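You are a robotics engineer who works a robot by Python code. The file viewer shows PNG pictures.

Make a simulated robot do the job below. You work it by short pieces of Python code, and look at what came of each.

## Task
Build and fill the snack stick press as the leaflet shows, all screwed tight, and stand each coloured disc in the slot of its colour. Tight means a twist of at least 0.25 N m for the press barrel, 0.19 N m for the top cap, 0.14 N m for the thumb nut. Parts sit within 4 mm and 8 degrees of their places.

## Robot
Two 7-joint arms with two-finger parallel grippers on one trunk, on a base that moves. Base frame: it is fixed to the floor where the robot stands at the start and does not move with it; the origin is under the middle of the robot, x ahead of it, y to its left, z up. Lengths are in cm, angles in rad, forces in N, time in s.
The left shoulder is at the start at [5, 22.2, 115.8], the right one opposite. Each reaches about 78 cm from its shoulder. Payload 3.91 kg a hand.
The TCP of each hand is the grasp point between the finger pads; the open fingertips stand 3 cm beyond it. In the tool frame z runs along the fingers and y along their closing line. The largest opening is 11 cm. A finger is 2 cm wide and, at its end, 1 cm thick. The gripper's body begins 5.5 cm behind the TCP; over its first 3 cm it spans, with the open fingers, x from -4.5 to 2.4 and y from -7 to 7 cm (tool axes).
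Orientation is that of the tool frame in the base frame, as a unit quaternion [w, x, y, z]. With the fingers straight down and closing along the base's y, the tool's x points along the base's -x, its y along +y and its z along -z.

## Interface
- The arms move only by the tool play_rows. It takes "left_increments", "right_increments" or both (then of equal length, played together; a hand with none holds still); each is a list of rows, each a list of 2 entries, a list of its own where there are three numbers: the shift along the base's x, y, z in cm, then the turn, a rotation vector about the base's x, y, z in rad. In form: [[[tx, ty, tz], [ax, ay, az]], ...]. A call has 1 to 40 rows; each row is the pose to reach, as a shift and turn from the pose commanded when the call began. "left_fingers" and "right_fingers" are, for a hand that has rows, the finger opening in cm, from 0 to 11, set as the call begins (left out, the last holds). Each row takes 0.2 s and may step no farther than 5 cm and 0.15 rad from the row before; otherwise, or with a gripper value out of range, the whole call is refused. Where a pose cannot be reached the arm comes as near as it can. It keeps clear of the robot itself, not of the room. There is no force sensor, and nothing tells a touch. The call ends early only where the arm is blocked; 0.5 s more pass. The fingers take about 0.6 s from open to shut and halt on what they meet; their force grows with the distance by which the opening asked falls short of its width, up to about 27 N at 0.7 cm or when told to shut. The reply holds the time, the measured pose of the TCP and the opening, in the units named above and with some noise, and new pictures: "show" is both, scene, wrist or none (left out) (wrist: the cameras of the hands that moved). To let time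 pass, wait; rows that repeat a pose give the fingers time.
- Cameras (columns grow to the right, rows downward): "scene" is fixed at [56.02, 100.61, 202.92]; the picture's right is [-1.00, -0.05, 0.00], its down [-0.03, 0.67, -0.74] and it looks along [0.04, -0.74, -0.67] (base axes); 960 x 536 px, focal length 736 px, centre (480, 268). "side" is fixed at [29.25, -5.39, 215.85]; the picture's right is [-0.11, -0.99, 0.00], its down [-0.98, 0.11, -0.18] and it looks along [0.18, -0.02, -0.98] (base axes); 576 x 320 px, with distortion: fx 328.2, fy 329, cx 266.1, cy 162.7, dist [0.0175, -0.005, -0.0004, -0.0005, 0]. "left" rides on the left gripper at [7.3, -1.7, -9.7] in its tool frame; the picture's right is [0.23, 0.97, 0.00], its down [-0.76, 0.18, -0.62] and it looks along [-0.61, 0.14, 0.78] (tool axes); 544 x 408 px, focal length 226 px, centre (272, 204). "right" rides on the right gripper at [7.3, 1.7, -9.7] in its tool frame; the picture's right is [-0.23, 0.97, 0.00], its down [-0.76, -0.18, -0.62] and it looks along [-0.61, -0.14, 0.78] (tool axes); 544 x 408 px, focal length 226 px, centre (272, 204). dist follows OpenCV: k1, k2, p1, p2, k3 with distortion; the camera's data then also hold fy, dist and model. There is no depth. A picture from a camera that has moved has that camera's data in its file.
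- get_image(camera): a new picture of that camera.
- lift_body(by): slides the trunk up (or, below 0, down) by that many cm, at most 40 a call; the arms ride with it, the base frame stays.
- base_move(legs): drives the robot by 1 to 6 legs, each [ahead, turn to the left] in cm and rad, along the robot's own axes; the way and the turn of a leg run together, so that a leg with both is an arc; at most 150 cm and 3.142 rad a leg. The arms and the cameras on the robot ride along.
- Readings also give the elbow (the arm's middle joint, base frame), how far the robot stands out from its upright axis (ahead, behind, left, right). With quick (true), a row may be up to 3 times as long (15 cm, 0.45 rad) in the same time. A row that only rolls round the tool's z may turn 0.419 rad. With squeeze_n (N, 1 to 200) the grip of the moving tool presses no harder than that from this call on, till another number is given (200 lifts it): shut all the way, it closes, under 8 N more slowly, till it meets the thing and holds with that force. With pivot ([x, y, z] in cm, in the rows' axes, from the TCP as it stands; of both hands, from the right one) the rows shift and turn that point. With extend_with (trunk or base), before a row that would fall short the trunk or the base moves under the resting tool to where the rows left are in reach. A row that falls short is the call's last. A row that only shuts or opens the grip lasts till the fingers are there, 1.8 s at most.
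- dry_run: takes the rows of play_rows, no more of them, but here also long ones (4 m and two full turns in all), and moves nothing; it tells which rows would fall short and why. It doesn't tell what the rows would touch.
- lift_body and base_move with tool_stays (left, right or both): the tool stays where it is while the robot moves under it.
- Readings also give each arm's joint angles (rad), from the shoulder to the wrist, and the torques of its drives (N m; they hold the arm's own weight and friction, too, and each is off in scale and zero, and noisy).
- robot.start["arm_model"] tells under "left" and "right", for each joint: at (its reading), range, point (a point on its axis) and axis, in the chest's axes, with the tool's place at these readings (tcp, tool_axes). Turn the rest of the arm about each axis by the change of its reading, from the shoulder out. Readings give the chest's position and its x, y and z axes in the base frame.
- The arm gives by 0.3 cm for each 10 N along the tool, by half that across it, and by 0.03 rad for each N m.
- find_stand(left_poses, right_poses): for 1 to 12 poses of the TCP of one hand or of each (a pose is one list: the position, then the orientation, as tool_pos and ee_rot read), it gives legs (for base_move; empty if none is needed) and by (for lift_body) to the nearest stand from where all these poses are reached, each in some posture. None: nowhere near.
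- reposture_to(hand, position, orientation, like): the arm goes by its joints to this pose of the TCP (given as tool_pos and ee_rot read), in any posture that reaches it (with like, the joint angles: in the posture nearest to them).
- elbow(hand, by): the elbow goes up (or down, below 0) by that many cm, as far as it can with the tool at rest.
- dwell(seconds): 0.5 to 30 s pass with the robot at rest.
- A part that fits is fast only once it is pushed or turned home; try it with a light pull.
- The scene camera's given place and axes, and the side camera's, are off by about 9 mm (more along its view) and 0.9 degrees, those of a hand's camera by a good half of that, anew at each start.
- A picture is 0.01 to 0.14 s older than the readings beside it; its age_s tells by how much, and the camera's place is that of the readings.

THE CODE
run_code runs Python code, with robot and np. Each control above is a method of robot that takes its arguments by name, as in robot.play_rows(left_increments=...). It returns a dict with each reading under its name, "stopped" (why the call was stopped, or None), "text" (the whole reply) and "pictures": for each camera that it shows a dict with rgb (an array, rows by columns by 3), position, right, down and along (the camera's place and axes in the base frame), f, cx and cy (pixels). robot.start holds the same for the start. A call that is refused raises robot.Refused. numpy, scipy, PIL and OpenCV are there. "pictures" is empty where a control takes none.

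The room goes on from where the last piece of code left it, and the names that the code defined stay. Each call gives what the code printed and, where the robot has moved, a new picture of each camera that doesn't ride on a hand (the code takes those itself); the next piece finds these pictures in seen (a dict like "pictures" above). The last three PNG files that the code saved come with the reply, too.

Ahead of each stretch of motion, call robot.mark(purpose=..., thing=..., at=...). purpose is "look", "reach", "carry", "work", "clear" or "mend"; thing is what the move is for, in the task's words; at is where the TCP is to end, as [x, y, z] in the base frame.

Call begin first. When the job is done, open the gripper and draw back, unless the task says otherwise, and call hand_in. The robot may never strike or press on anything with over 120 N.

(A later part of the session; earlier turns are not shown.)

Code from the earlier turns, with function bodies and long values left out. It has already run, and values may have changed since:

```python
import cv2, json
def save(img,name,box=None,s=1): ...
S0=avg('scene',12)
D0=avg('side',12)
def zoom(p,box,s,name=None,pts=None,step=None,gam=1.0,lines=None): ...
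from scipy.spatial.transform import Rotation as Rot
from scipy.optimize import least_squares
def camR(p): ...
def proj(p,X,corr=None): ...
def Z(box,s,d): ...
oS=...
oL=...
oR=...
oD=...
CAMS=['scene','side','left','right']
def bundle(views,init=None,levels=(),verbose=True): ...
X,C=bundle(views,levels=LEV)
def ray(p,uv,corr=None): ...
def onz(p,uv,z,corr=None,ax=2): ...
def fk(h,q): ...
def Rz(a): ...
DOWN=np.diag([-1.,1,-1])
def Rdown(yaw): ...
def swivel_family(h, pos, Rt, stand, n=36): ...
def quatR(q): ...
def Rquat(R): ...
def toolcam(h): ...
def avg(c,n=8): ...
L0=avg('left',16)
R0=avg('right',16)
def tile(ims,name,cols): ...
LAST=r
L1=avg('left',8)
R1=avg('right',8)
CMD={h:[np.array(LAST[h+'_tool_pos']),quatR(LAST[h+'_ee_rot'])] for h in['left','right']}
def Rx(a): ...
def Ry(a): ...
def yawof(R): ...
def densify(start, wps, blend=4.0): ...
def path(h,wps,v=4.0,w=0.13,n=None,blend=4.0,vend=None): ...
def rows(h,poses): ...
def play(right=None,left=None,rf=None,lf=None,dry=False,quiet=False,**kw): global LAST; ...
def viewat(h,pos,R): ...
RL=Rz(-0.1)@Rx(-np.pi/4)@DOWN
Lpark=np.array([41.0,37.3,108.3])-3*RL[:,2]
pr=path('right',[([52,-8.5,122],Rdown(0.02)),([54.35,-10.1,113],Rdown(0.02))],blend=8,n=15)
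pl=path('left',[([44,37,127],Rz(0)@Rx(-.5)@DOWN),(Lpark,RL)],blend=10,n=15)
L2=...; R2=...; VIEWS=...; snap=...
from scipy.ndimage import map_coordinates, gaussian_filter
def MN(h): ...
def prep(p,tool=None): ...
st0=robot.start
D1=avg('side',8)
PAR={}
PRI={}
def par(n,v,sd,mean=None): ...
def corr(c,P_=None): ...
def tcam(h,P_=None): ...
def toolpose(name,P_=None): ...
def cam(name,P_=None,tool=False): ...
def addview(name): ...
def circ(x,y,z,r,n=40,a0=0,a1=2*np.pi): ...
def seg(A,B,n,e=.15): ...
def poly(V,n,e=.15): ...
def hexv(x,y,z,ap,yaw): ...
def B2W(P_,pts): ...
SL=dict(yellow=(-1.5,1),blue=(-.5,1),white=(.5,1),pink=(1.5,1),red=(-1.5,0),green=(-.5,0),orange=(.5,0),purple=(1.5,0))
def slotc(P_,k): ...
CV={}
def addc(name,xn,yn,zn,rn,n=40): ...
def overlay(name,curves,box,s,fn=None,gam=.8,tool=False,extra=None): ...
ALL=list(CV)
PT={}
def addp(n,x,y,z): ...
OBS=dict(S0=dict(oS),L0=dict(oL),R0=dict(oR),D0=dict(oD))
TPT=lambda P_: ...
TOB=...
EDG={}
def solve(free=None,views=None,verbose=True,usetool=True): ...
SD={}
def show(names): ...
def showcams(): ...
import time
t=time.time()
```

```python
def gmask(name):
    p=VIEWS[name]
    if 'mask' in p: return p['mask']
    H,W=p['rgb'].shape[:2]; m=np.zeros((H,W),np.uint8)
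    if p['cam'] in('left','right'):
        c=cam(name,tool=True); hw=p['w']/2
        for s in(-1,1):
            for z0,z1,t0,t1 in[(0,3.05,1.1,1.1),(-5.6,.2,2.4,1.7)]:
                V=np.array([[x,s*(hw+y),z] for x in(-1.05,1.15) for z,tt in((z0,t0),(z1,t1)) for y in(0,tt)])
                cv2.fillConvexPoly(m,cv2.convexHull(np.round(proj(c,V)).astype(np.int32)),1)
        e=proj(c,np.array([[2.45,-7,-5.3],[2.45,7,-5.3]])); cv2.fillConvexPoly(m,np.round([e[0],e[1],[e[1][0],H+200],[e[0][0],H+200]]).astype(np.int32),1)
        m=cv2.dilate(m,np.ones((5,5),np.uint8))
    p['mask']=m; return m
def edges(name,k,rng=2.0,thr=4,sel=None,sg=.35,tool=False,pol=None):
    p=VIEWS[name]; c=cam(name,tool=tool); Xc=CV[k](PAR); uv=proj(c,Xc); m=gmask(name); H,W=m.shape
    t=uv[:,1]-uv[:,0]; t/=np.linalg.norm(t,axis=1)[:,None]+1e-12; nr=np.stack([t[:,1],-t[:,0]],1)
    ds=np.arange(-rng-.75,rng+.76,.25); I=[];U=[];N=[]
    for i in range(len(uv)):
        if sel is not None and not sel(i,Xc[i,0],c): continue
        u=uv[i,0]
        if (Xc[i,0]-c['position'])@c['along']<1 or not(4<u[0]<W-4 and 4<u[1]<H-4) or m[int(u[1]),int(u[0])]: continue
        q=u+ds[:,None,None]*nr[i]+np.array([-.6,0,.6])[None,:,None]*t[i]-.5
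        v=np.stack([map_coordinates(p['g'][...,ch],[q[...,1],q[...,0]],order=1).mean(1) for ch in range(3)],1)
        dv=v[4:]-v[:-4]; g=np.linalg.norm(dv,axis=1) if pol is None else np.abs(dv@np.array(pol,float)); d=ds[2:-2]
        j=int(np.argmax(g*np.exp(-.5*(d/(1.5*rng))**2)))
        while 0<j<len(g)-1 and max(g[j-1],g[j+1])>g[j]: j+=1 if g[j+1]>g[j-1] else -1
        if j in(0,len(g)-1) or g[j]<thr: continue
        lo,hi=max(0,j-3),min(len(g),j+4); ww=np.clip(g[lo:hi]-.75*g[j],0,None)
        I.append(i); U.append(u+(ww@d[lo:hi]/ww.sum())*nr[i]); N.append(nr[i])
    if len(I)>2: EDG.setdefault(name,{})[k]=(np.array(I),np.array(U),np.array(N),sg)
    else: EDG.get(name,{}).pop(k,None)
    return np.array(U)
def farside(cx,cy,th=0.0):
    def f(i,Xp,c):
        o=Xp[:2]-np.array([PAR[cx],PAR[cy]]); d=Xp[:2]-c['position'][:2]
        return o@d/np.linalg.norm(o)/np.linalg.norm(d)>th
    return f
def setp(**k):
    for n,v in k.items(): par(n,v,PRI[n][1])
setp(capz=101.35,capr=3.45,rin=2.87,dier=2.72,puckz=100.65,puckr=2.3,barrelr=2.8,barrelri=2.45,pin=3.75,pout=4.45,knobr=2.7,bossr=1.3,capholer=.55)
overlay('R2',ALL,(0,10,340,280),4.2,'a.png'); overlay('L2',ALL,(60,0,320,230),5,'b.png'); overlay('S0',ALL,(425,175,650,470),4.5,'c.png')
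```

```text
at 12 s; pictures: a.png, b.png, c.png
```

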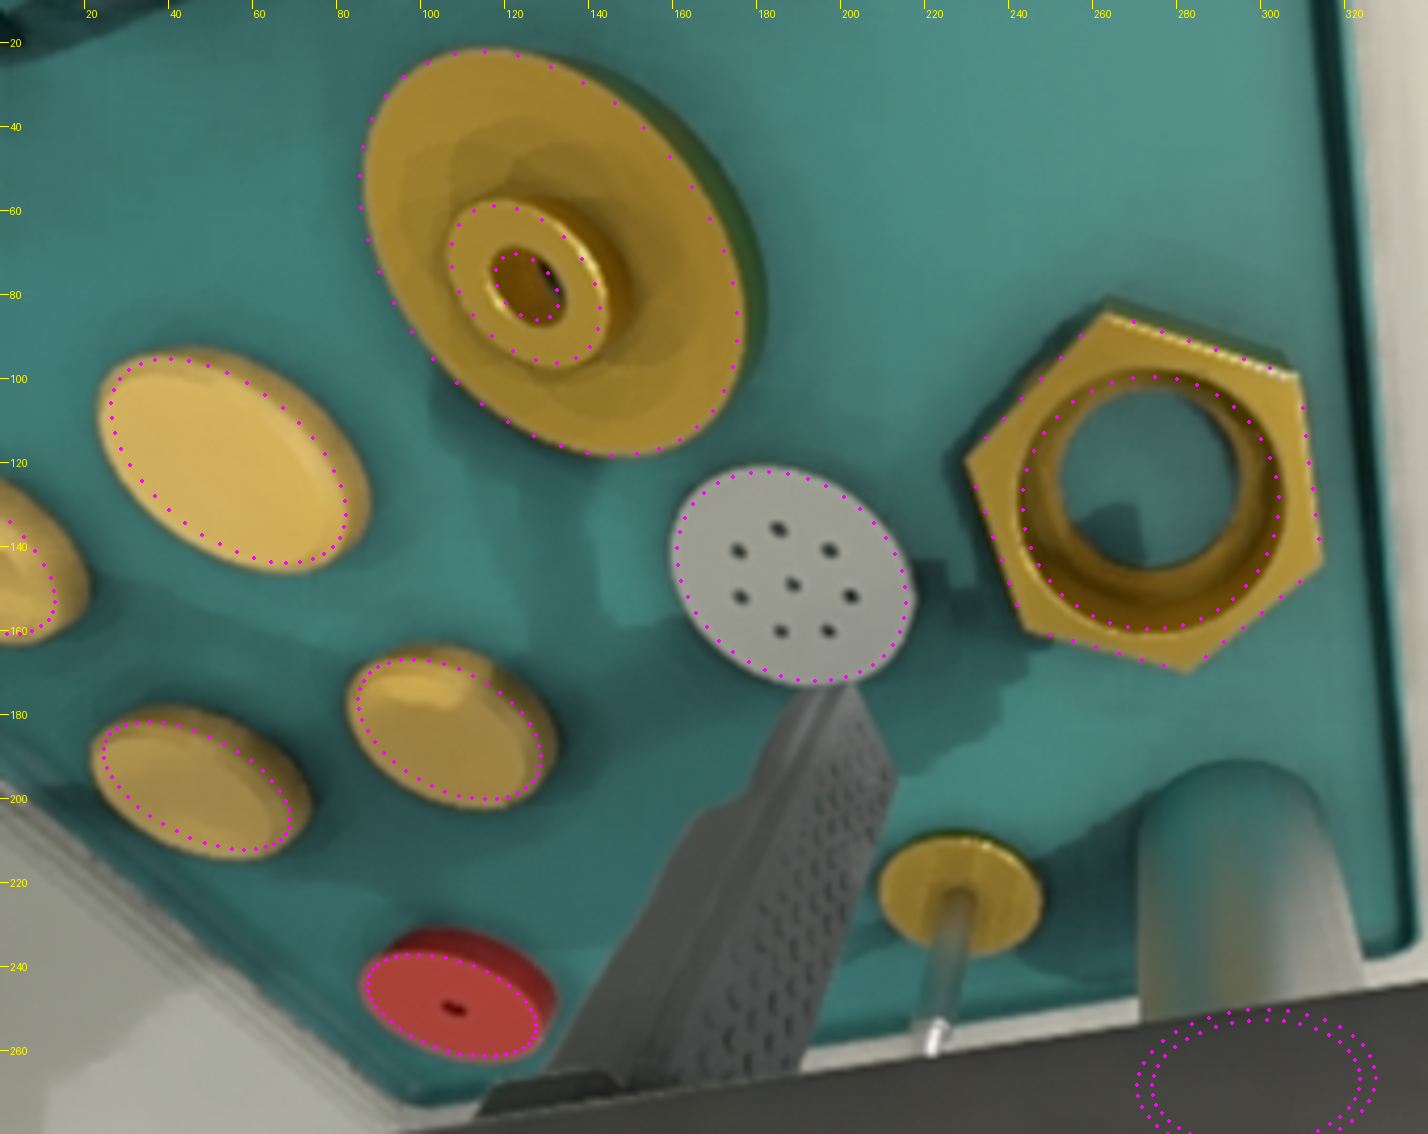

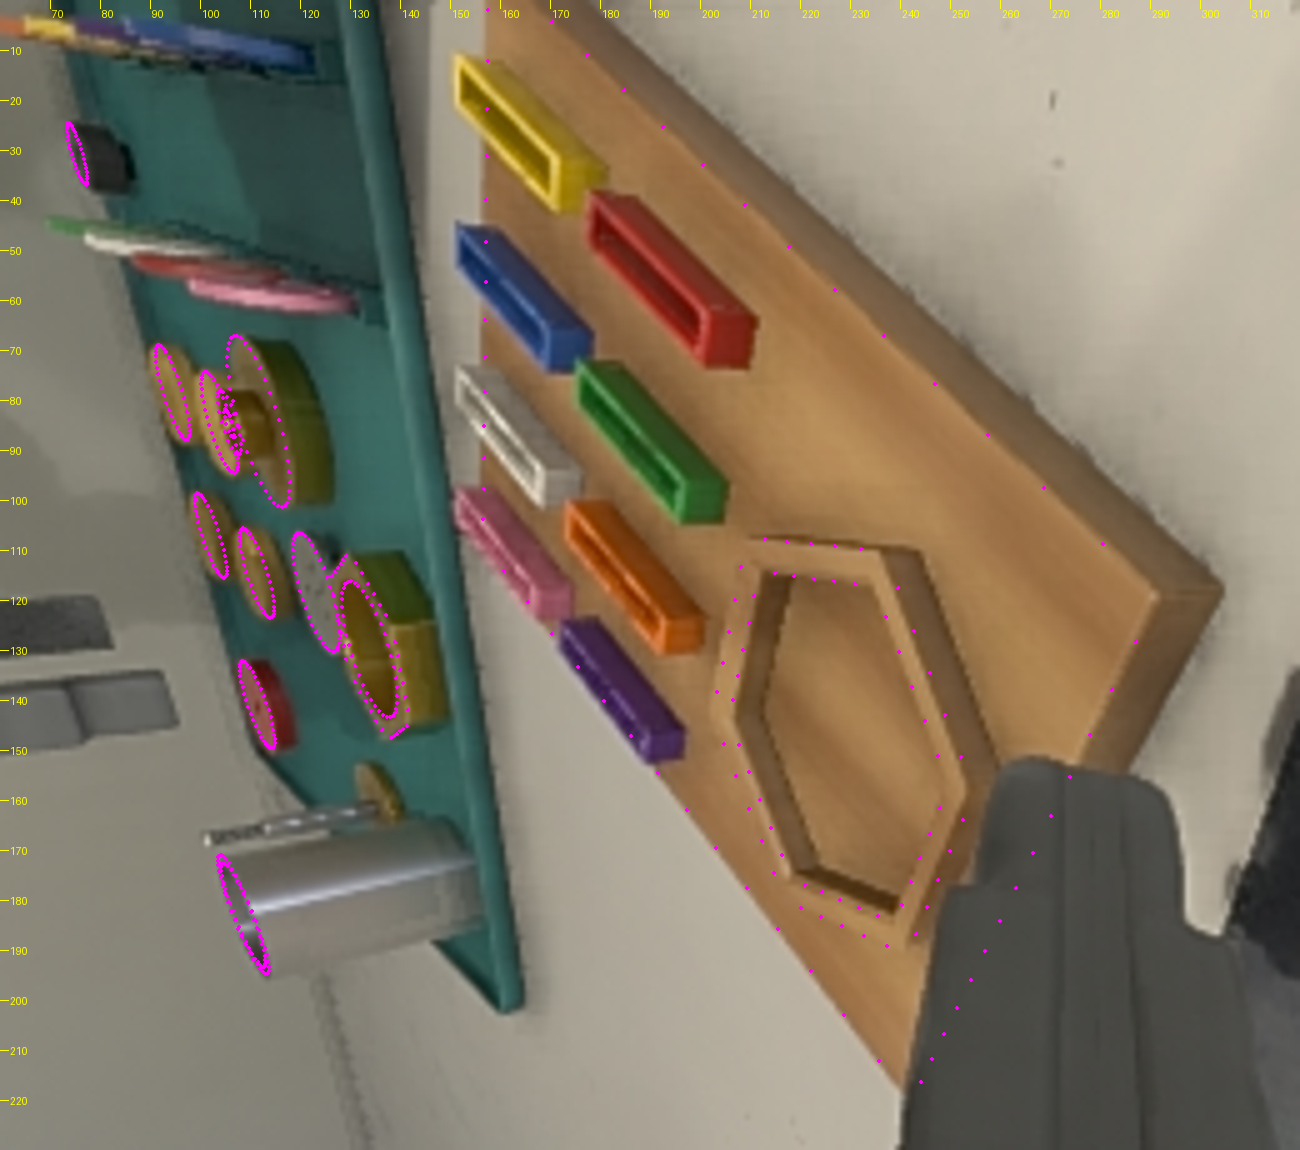

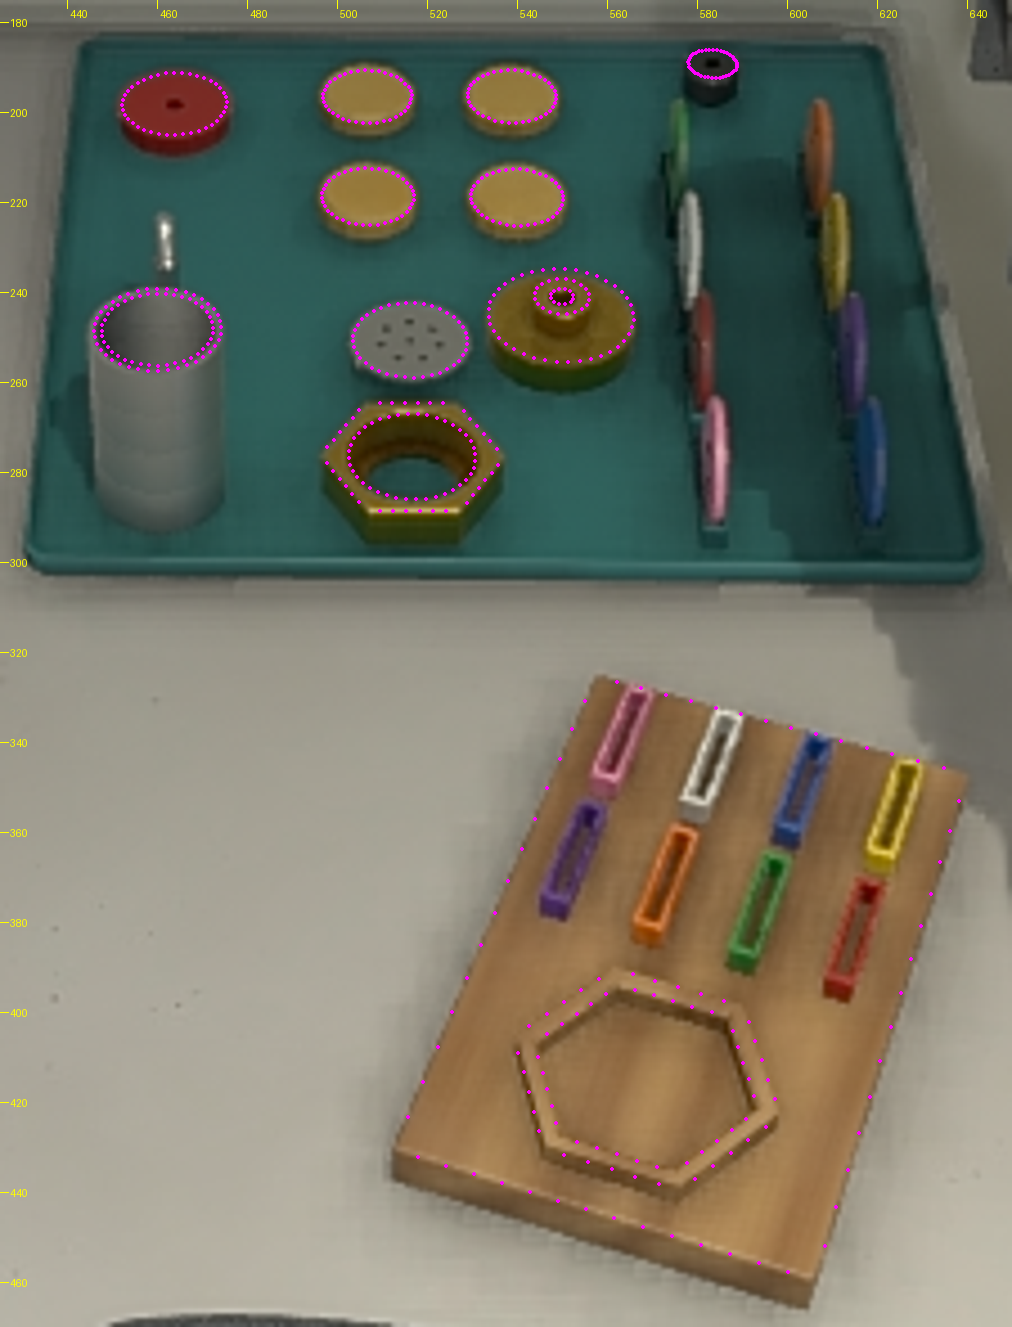

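```python
setp(pin=3.82,pout=4.5,zp=102.15,rin=2.93,dier=2.8,puckr=2.4,puckz=100.55,capz=101.25,capr=3.45)
def nearside(cx,cy,th=0.0):
    f=farside(cx,cy,-th); return lambda i,Xp,c: not f(i,Xp,c)
CV['ringbot']=lambda P_: poly(hexv(P_['rx'],P_['ry'],P_['zt'],P_['rap'],P_['ryaw']),6)
addc('capbot','capx','capy','zt','capr'); addc('knobbot','knobx','knoby','zt','knobr'); addc('barrelbot','barrelx','barrely','zt','barrelr')
par('puckzb',99.9,1)
for k in['pFR','pFL','pNR','pNL']: addc(k+'b',k+'x',k+'y','puckzb','puckr')
CV['pinb']=lambda P_: poly(hexv(P_['bx'],P_['by'],P_['zb'],P_['pin'],P_['byaw']),5)
CV['poutb']=lambda P_: poly(hexv(P_['bx'],P_['by'],P_['zb'],P_['pout'],P_['byaw']),5)
setp(zt=99.6)
def measure(rng):
    E=lambda v,k,**kw: edges(v,k,rng=rng,**kw)
    for v in['S0','L0','L1','L2','R1','D1']:
        E(v,'board',thr=6,sg=.5); 
    for v in['S0','L0','L1','L2']:
        E(v,'pin',sel=farside('bx','by',.3),thr=5); E(v,'pout',sel=nearside('bx','by',.3),thr=5)
    for v in['S0','L2']:
        E(v,'pinb',sel=farside('bx','by',.4),thr=5); E(v,'poutb',sel=nearside('bx','by',.4),thr=5)
    for v in['S0','L1','R0','R1','R2','D0']:
        E(v,'ring',sel=farside('rx','ry',-.2)); E(v,'ringin')
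    for v in['S0','L1','R0','R2','D0']: E(v,'die')
    for v in['S0','L0','R1','R2','D0']: E(v,'cap',sel=farside('capx','capy',-.3) if v!='R2' else None)
    E('R2','boss'); E('R2','caphole',sel=farside('capx','capy',0))
    for v in['S0','R2','D0']: E(v,'knob')
    for v in['S0','R2','L2']: E(v,'knobbot',sel=nearside('knobx','knoby',.4))
    for v in['S0','L2','L1']: E(v,'ringbot',sel=nearside('rx','ry',.5))
    for v in['S0','L2','L0']: E(v,'capbot',sel=nearside('capx','capy',.5))
    for v in['S0','L1','L0','R1']: E(v,'barrel',sel=farside('barrelx','barrely',0)); E(v,'barrelin',sel=nearside('barrelx','barrely',0))
    for k in['pFR','pFL','pNR','pNL']:
        for v in['S0','L0','R0','R1','R2','D0']:
            E(v,k,sel=farside(k+'x',k+'y',.1),thr=10); E(v,k+'b',sel=nearside(k+'x',k+'y',.1),thr=10)
t=time.time()
measure(2); solve(verbose=False); measure(1.25); solve(); print(time.time()-t); showcams()
show([n for n in PAR if '_' not in n and n[:-1] not in CAMS])
for v in VIEWS:
    if v+'_0' in PAR: print(v,np.array([PAR[f'{v}_{i}'] for i in range(3)]))
overlay('R2',list(EDG['R2']),(0,10,340,280),4.2,'a.png'); overlay('L2',list(EDG['L2']),(60,0,320,230),5,'b.png')
```

```text
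L2/pts:0.8 L2/board:0.8 L2/pin:1.0 L2/pinb:0.4 L2/poutb:1.7 L2/knobbot:0.5 L2/ringbot:2.2 L2/capbot:0.6 L2/pout:1.4 R2/pts:0.8 R2/ring:0.4 R2/ringin:0.6 R2/die:0.6 R2/cap:0.3 R2/boss:0.6 R2/caphole:0.6 R2/knob:0.3 R2/knobbot:0.4 R2/pFR:1.0 R2/pFRb:0.9 R2/pFL:0.8 R2/pFLb:0.8 R2/pNRb:0.5 R2/pNL:1.2 R2/pNLb:0.9 L0/pts:0.8 L0/board:0.5 L0/pin:0.4 L0/pout:0.9 L0/cap:0.3 L0/capbot:0.2 L0/barrel:0.4 L0/barrelin:1.2 L0/pFR:0.6 L0/pFRb:0.4 L0/pFL:0.4 L0/pFLb:1.3 L0/pNR:0.8 L0/pNRb:0.4 L0/pNL:0.6 L0/pNLb:0.7 R0/pts:0.7 R0/ring:0.6 R0/ringin:0.8 R0/die:0.7 R0/pFRb:0.5 R0/pFLb:0.5 R0/pNR:0.3 R0/pNRb:0.8 R0/pNL:0.2 R0/pNLb:0.9 L1/pts:1.0 L1/board:0.7 L1/pin:1.5 L1/pout:1.3 L1/ring:0.3 L1/ringin:0.5 L1/die:0.4 L1/ringbot:0.5 L1/barrel:0.5 L1/barrelin:1.7 R1/pts:1.1 R1/board:0.6 R1/ring:0.7 R1/ringin:0.7 R1/cap:0.6 R1/barrel:0.8 R1/barrelin:1.8 R1/pFR:0.2 R1/pFRb:0.9 R1/pFL:0.3 R1/pFLb:1.8 R1/pNR:0.4 R1/pNRb:1.3 R1/pNL:0.3 R1/pNLb:1.0 S0/pts:0.6 S0/board:0.6 S0/pin:0.7 S0/pout:0.8 S0/pinb:1.6 S0/poutb:1.0 S0/ring:0.8 S0/ringin:0.4 S0/die:0.5 S0/cap:0.6 S0/knob:0.4 S0/knobbot:0.5 S0/ringbot:0.5 S0/capbot:0.5 S0/barrel:1.4 S0/barrelin:1.4 S0/pFR:0.3 S0/pFRb:0.6 S0/pFL:0.3 S0/pFLb:0.9 S0/pNR:0.4 S0/pNRb:0.6 S0/pNL:0.4 S0/pNLb:1.2 D0/pts:0.6 D0/ring:0.6 D0/ringin:0.6 D0/die:0.5 D0/cap:0.4 D0/knob:0.6 D0/pFR:0.3 D0/pFRb:0.6 D0/pFL:0.4 D0/pFLb:1.5 D0/pNR:0.4 D0/pNRb:0.9 D0/pNL:0.6 D0/pNLb:1.1 D1/board:1.1 L0/tool:0.7 R0/tool:0.8
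40.50884437561035
scene [ 0.03  0.11 -0.03] [ 0.41 -0.42  0.37] sd [0.16 0.12 0.16]
side [ 0.38  0.56 -0.64] [ 0.1  -0.29 -0.43] sd [0.29 0.37 0.14]
left [ 0.01 -0.05  1.56] [-0.29 -0.56 -0.15] sd [0.01 0.03 0.06]
right [0.02 0.11 0.24] [ 0.23 -0.17 -0.06] sd [0.01 0.03 0.06]
bx=45.856±0.040, by=24.414±0.031, byaw=-0.323±0.001, zb=101.267±0.050, bw=8.004±0.011, by0=-20.093±0.025, by1=5.750±0.018, zp=102.252±0.052, pin=3.748±0.013, pout=4.304±0.014, sx0=-0.011±0.017, sdx=3.781±0.012, sy0=-9.473±0.026, sdy=-6.758±0.030, zs=102.481±0.054, rx=54.950±0.044, ry=-10.193±0.030, ryaw=0.024±0.003, rz=101.660±0.055, rap=3.628±0.007, rin=2.993±0.005, rhole=2.100±0.300, zt=99.564±0.056, diex=55.187±0.048, diey=-19.185±0.037, diez=100.850±0.058, dier=2.869±0.006, capx=48.021±0.046, capy=-20.700±0.038, capz=101.167±0.062, capr=3.515±0.007, knobx=67.602±0.063, knoby=-37.813±0.060, knobz=100.693±0.059, knobr=2.942±0.011, nutx=39.682±0.090, nuty=-40.969±0.208, nutz=101.689±0.222, nutr=1.250±0.300, barrelx=66.312±0.050, barrely=-10.046±0.038, barrelz=108.988±0.060, barrelr=2.765±0.016, bossz=102.426±0.063, bossr=1.399±0.007, capholer=0.668±0.012, barrelri=2.783±0.016, puckz=100.922±0.061, puckr=2.320±0.007, pFRx=57.657±0.060, pFRy=-38.994±0.056, pFLx=57.445±0.056, pFLy=-30.521±0.047, pNRx=50.202±0.057, pNRy=-39.200±0.055, pNLx=49.973±0.052, pNLy=-30.706±0.045, z0=99.456±0.084, pucktop=100.679±0.074, rodx=66.636±0.090, rody=-19.034±0.116, rodz=108.210±0.112, fw=0.954±0.011, fz=2.975±0.038, fo=5.557±0.023, scx=2.334±0.034, scz=-6.391±0.053, sc1=2.490±0.019, sc2=4.539±0.034, puckzb=99.755±0.061
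L2 [-0.03  0.03  0.02]
R2 [-0.02  0.01 -0.02]
L0 [ 0.01  0.   -0.04]
R0 [0.04 0.02 0.02]
L1 [ 0.01 -0.03 -0.01]
R1 [-0.01 -0.02  0.04]
at 12 s; pictures: a.png, b.png
```

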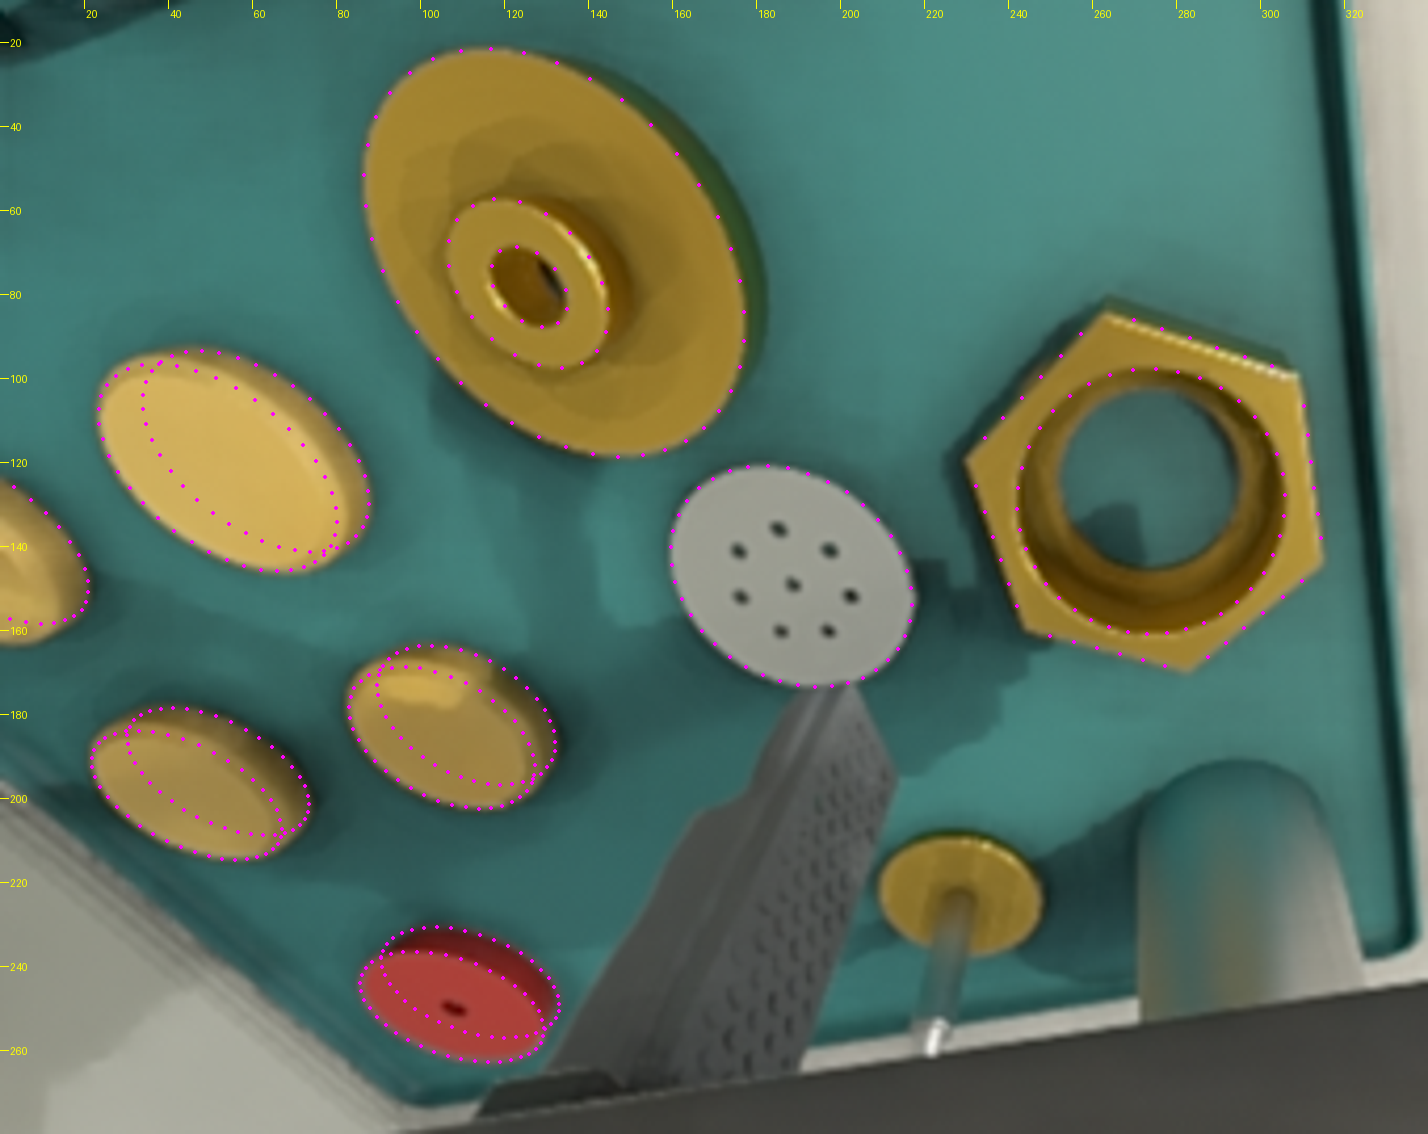

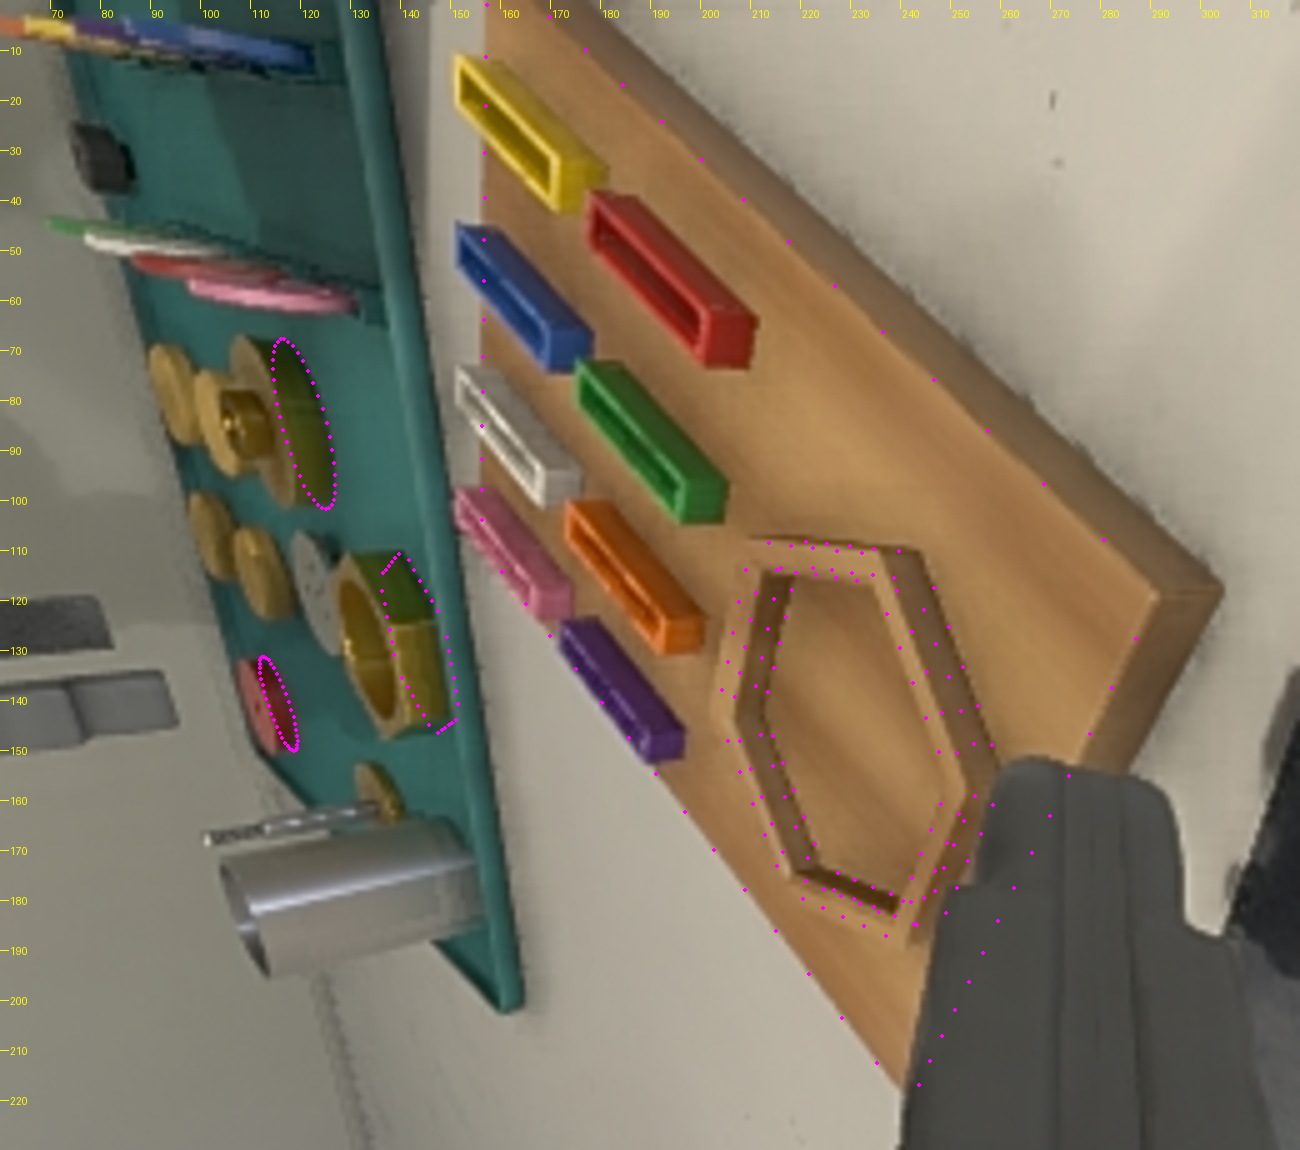

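```python
for v in EDG: EDG[v].pop('barrelin',None)
EDG['L2'].pop('ringbot'); PAR['barrelri']=2.5
def bias(name):
    t,Rt=toolpose(name); c=VIEWS[name]['cmd']; return t-c[0],Rot.from_matrix(Rt@c[1].T).as_rotvec()
print(bias('R2'),bias('L2'))
BI={'right':bias('R2')[0]*np.array([1,.8,1]),'left':bias('L2')[0]}
def W(x,y,z,yaw,b=None,h='right'):
    w=(np.array([x,y,z])-BI[h],Rdown(yaw)); return w if b is None else w+(b,)
def hold(h,n=1): return [(CMD[h][0].copy(),CMD[h][1].copy())]*n
x,y,yw=PAR['rx'],PAR['ry'],PAR['ryaw']
robot.mark(purpose='reach',thing='hex ring',at=[x,y,103.76])
play(right=path('right',[W(x,y,108,yw),W(x,y,103.76,yw)],v=2.5))
play(right=hold('right'),rf=0)
R3=prep(snap('right','R3')); addview('R3'); print(bias('R3'))
overlay('R3',['ring','ringin','die'],(80,30,440,300),3.6,'a.png')
```

```text
(array([ 0.03, -0.1 , -0.06]), array([-0.,  0.,  0.])) (array([-0.06,  0.13,  0.12]), array([-0., -0.,  0.]))
r t13.1 n 6 cmd [ 54.92 -10.11 103.82] yaw 0.024 err [ 0.06  0.06 -0.14] mrad [-2.  2. -4.] w 8.61
   q [1.85, 1.157, -1.906, 2.007, -1.501, 1.454, -2.213] tau [9.33, -1.62, 5.35, 0.01, -0.16, -0.1, 0.04] elb [36.69, -32.41, 125.93] chestz 122.85
r t14.1 n 1 cmd [ 54.92 -10.11 103.82] yaw 0.024 err [ 0.06  0.05 -0.09] mrad [-0.  2. -2.] w 7.11
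   q [1.85, 1.157, -1.904, 2.009, -1.501, 1.456, -2.213] tau [9.13, -2.12, 5.7, -0.71, -0.1, 0.05, 0.04] elb [36.69, -32.41, 125.93] chestz 122.84
(array([ 0.06,  0.06, -0.06]), array([-0.,  0., -0.]))
at 14 s; pictures: scene, side, a.png
```

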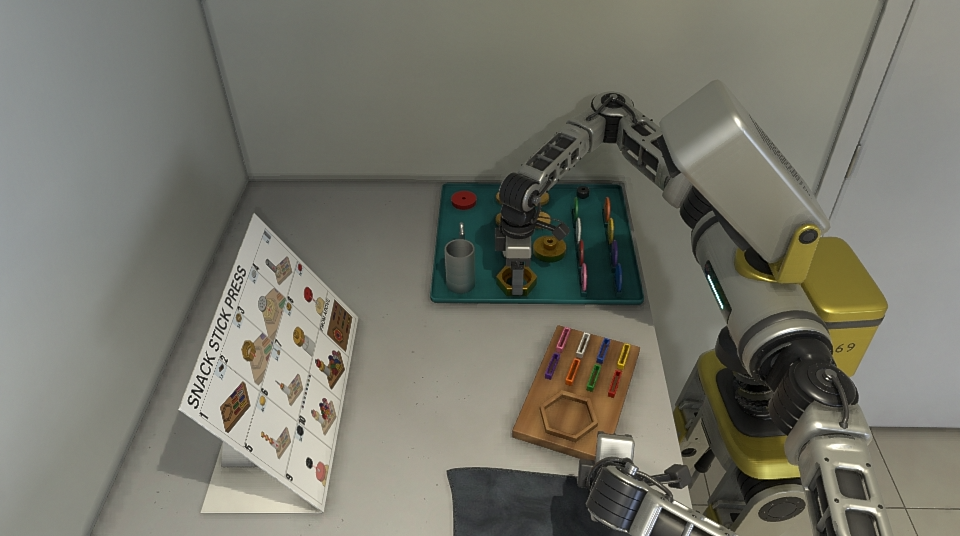

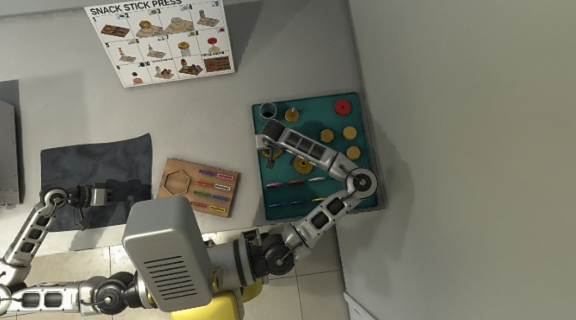

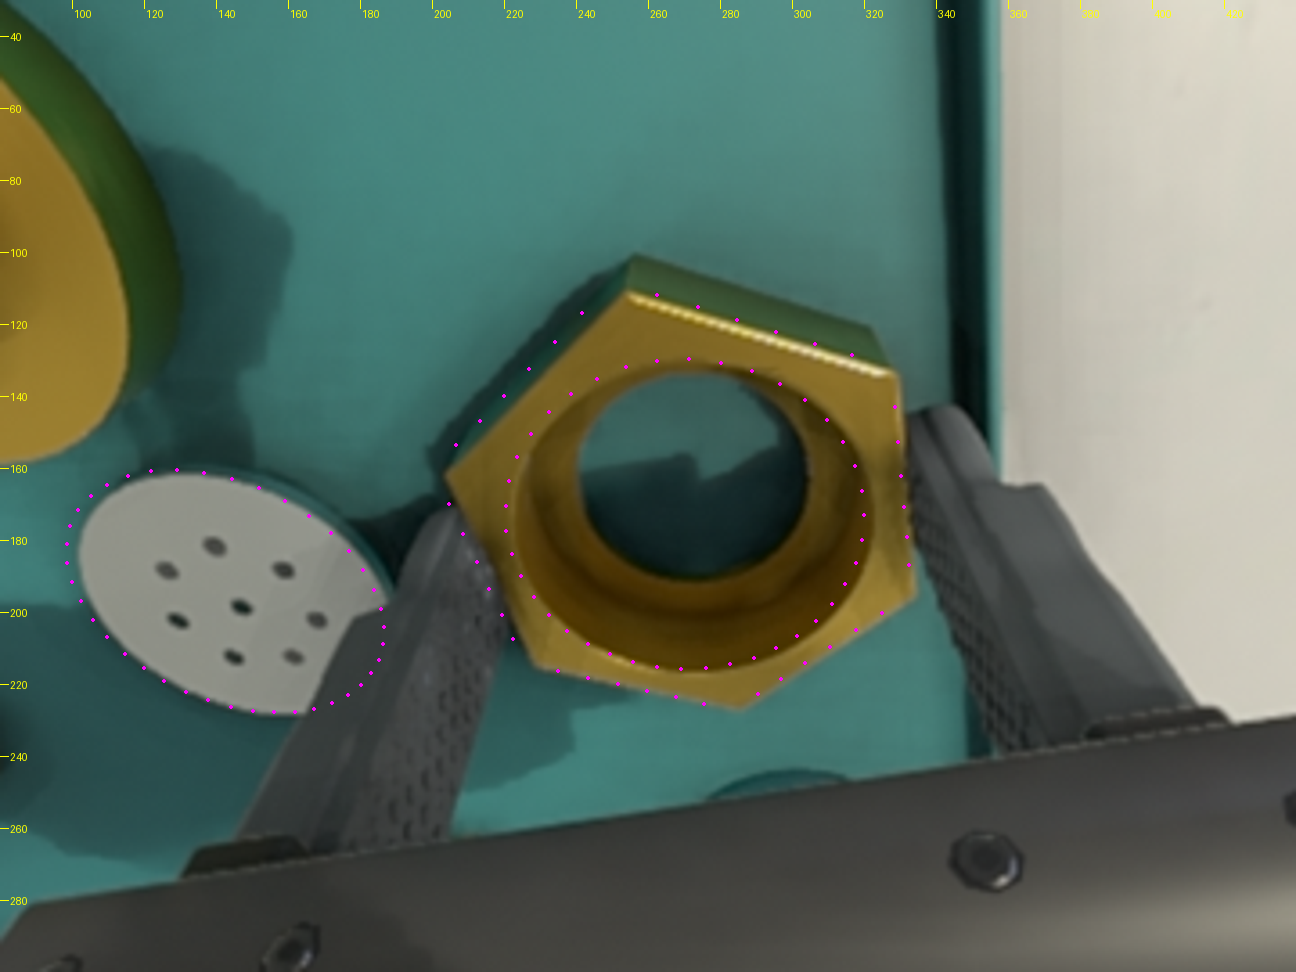

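```python
print(LAST['text']); print(R3['position'],R3['sd'], R3['cmd'][1].T@(R3['position']-R3['cmd'][0]))
def loosen(name,s=.15,a=.002):
    for i in range(6): par(f'{name}_{i}',PAR.get(f'{name}_{i}',0),s if i<3 else a,0)
def vp(name): return [f'{name}_{i}' for i in range(6)]
loosen('R3')
for rng in(4,1.5):
    edges('R3','die',rng=rng); edges('R3','cap',rng=rng); edges('R3','capbot',rng=rng,sel=nearside('capx','capy',.5))
    solve(free=vp('R3'),views=['R3'])
show(vp('R3')); print(bias('R3'))
# in-hand models: origin of part in tool frame, part z up = -tool z
def T2(P_,pre,pts):
    R=Rot.from_rotvec([P_[pre+'a'],P_[pre+'b'],0]).as_matrix()@DOWN
    return np.array(pts,float)@R.T+np.array([P_[pre+'x'],P_[pre+'y'],P_[pre+'z']])
def inhand(pre,z,tilt=.01,sz=.3):
    for a,v,s in[('x',0,.3),('y',0,.1),('z',z,sz),('a',0,tilt),('b',0,tilt),('w',0,.03)]: par(pre+a,v,s)
def fit_tool(name,curves,free,rngs=(4,1.5),sel={},thr=4):
    p=VIEWS[name]; keep=EDG.pop(name,None)
    for rng in rngs:
        for k in curves: edges(name,k,rng=rng,tool=True,sel=sel.get(k),thr=thr)
        E=EDG[name]; c=cam(name,tool=True); mu=np.array([PRI[n][0] for n in free]); sd=np.array([PRI[n][1] for n in free])
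        def res(x):
            P_=dict(PAR); P_.update(zip(free,x))
            r=np.concatenate([((proj(c,CV[k](P_)[i,0])-uv)*nr).sum(1)/sg for k,(i,uv,nr,sg) in E.items()])
            return np.r_[np.sign(r)*np.sqrt(2*1.5**2*np.log1p((r/1.5)**2/2)),(x-mu)/sd]
        s=least_squares(res,[PAR[n] for n in free],x_scale=sd); PAR.update(zip(free,map(float,s.x)))
    SD.update(zip(free,np.sqrt(np.diag(np.linalg.inv(s.jac.T@s.jac))))); print('n',len(s.fun),'rms %.2f'%np.sqrt(np.mean(s.fun**2))); show(free)
    EDG.pop(name)
    if keep: EDG[name]=keep
inhand('hr',2.1)
CV['hring']=lambda P_: T2(P_,'hr',poly(hexv(0,0,0,P_['rap'],P_['hrw']),8))
CV['hringin']=lambda P_: T2(P_,'hr',circ(0,0,0,P_['rin']))
CV['hringbot']=lambda P_: T2(P_,'hr',poly(hexv(0,0,-2.1,P_['rap'],P_['hrw']),8)[16:24])
fit_tool('R3',['hring','hringin'],['hrx','hry','hrz','hrw','hra','hrb'],sel={'hring':lambda i,X_,c: not 16<=i<24})
overlay('R3',['hring','hringin','hringbot'],(180,80,380,250),6,'a.png',tool=True)
```

```text
time_s: 14.1
left_tool_pos: [41.23, 39.48, 110.55]
left_ee_rot: [-0.019, 0.046, 0.922, -0.383]
left_gripper_width: 0.01
left_joint angles: [1.707, 1.443, -1.676, 2.115, -0.808, 1.271, -2.803]
left_joint torques: [5.56, -1.18, 5.86, 0.86, 0.64, -0.19, -0.05]
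left_elbow: [17.08, 66.25, 123.37]
right_tool_pos: [54.98, -10.06, 103.73]
right_ee_rot: [-0.001, -0.011, 1.0, 0.0]
right_gripper_width: 7.11
right_joint angles: [1.85, 1.157, -1.904, 2.009, -1.501, 1.456, -2.213]
right_joint torques: [9.13, -2.12, 5.7, -0.71, -0.1, 0.05, 0.04]
right_elbow: [36.69, -32.41, 125.93]
right joints allow a turn about the tool's z of: [5.236, -0.698]
trunk travel left (down, up): [-47.0, 1.2]
robot x, y, heading: [12.47, 13.81, 0.126]
stands out: [44.0, 29.3, 57.8, 55.5]
chest position: [12.59, 13.8, 122.84]
chest axes: [[0.9924, 0.1228, 0.0], [-0.1228, 0.9924, 0.0], [0.0, 0.0, 1.0]]
[ 47.66  -8.5  113.5 ] [0. 0. 0.] [ 7.22  1.78 -9.68]
R3/die:0.5 R3/cap:2.0 R3/capbot:0.8
R3/die:0.4 R3/cap:0.7 R3/capbot:1.0
R3_0=-0.122±0.017, R3_1=-0.123±0.018, R3_2=0.007±0.029, R3_3=-0.003±0.002, R3_4=0.000±0.002, R3_5=-0.000±0.001
(array([-0.06, -0.07, -0.06]), array([-0.,  0., -0.]))
n 67 rms 0.87
hrx=-0.076±0.011, hry=0.023±0.006, hrz=2.096±0.023, hrw=-0.005±0.006, hra=0.012±0.004, hrb=0.006±0.005
at 14 s; pictures: a.png
```

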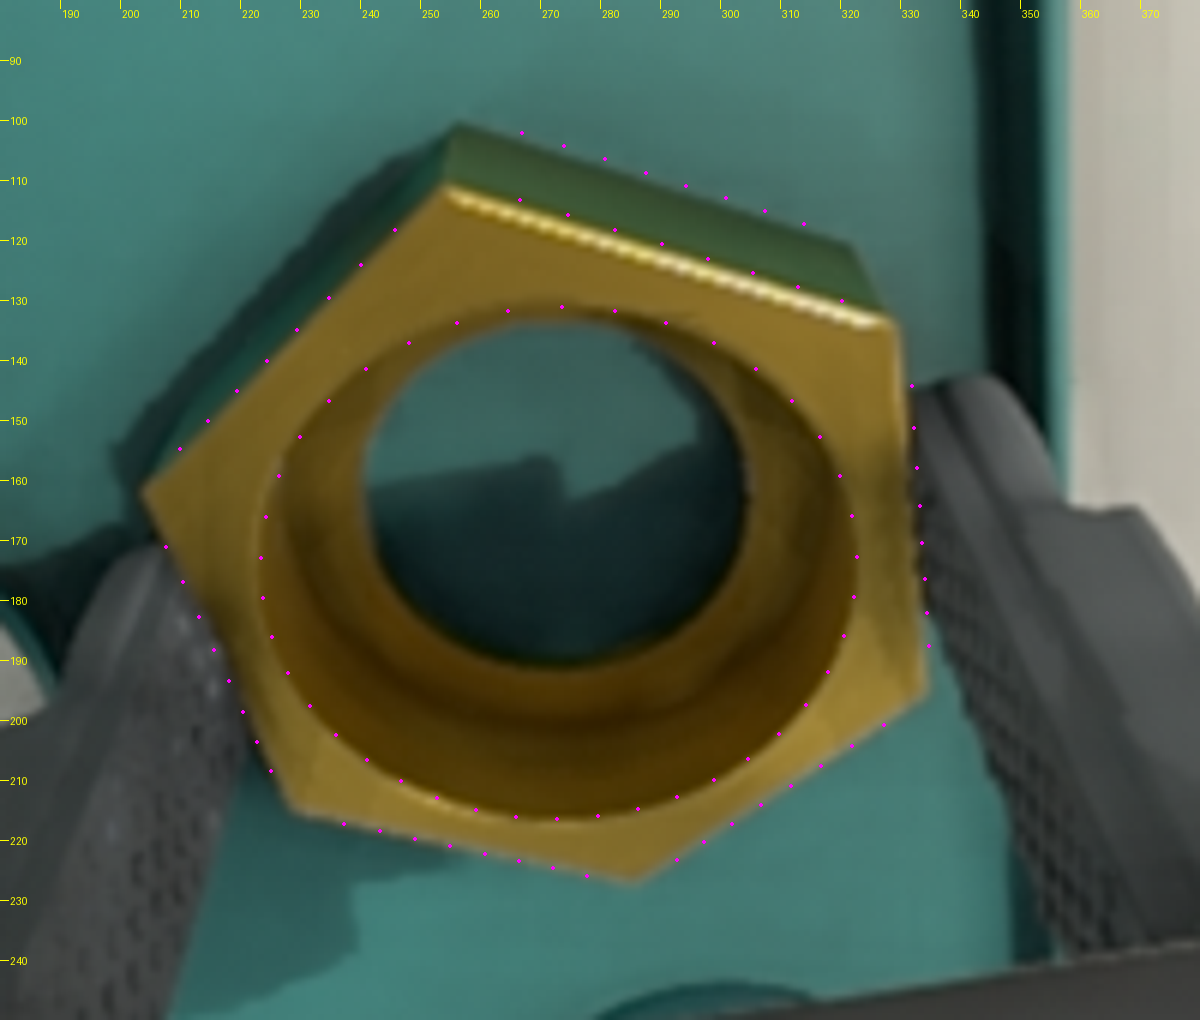

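```python
BI['right']=np.array([-.01,-.06,-.06])
def target(cx,cy,z,yaw,pre,b=None):
    off=Rdown(yaw)@np.array([PAR[pre+'x'],PAR[pre+'y'],0]); return W(cx-off[0],cy-off[1],z,yaw,b)
yw=PAR['byaw']-PAR['hrw']*.5
robot.mark(purpose='carry',thing='hex ring',at=[PAR['bx'],PAR['by'],105.45])
p0=CMD['right'][0]
pr=path('right',[W(p0[0],p0[1],111,.02,4),target(PAR['bx'],PAR['by'],111,yw,'hr',4),target(PAR['bx'],PAR['by'],107.9,yw,'hr')],v=3.5)
play(right=pr)
def snapv(h,name,wc=.6,n=6):
    p=prep(snap(h,name,n)); t,Rt=p['T']; c=p['cmd']
    p['T']=((1-wc)*t+wc*(c[0]+BI[h]),Rt)
    for i in range(6): par(f'{name}_{i}',0,.06 if i<3 else .0012)
    return p
R4=snapv('right','R4'); L4=snapv('left','L4',0)
fit_tool('R4',['hring','hringin'],['hrx','hry','hrz','hrw','hra','hrb'],sel={'hring':lambda i,X_,c: not 16<=i<24})
par('slo',2.85,.3); par('swo',.62,.2); par('sli',2.6,.3); par('swi',.37,.2)
def slotpoly(P_,k,l,w,z,nl=7,nw=2):
    cx,cy=slotc(P_,k); V=[[cx-w,cy-l,z],[cx+w,cy-l,z],[cx+w,cy+l,z],[cx-w,cy+l,z]]
    return B2W(P_,np.concatenate([seg(V[0],V[1],nw,.3),seg(V[1],V[2],nl,.1),seg(V[2],V[3],nw,.3),seg(V[3],V[0],nl,.1)]))
for k in SL:
    CV['so_'+k]=(lambda k: lambda P_: slotpoly(P_,k,P_['slo'],P_['swo'],P_['zs']))(k)
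    CV['si_'+k]=(lambda k: lambda P_: slotpoly(P_,k,P_['sli'],P_['swi'],P_['zs']))(k)
BRD=['board','pin','pout']+['so_'+k for k in SL]
overlay('R4',BRD,(0,0,460,290),3.2,'a.png'); overlay('L4',BRD,(60,0,320,230),5,'b.png')
```

```text
r t17.5 n 15 cmd [ 45.79  24.48 107.96] yaw -0.320 err [ 0.11  0.09 -0.1 ] mrad [-2. -2. -1.] w 7.11
   q [1.909, 0.049, -1.759, 1.719, -1.258, 1.361, -1.093] tau [11.87, 2.61, 5.82, -1.74, -0.12, -0.07, 0.0] elb [48.31, -3.35, 132.36] chestz 122.81
n 59 rms 1.00
hrx=0.040±0.013, hry=0.018±0.007, hrz=2.001±0.025, hrw=-0.003±0.009, hra=0.004±0.004, hrb=0.001±0.005
at 18 s; pictures: scene, side, a.png, b.png
```

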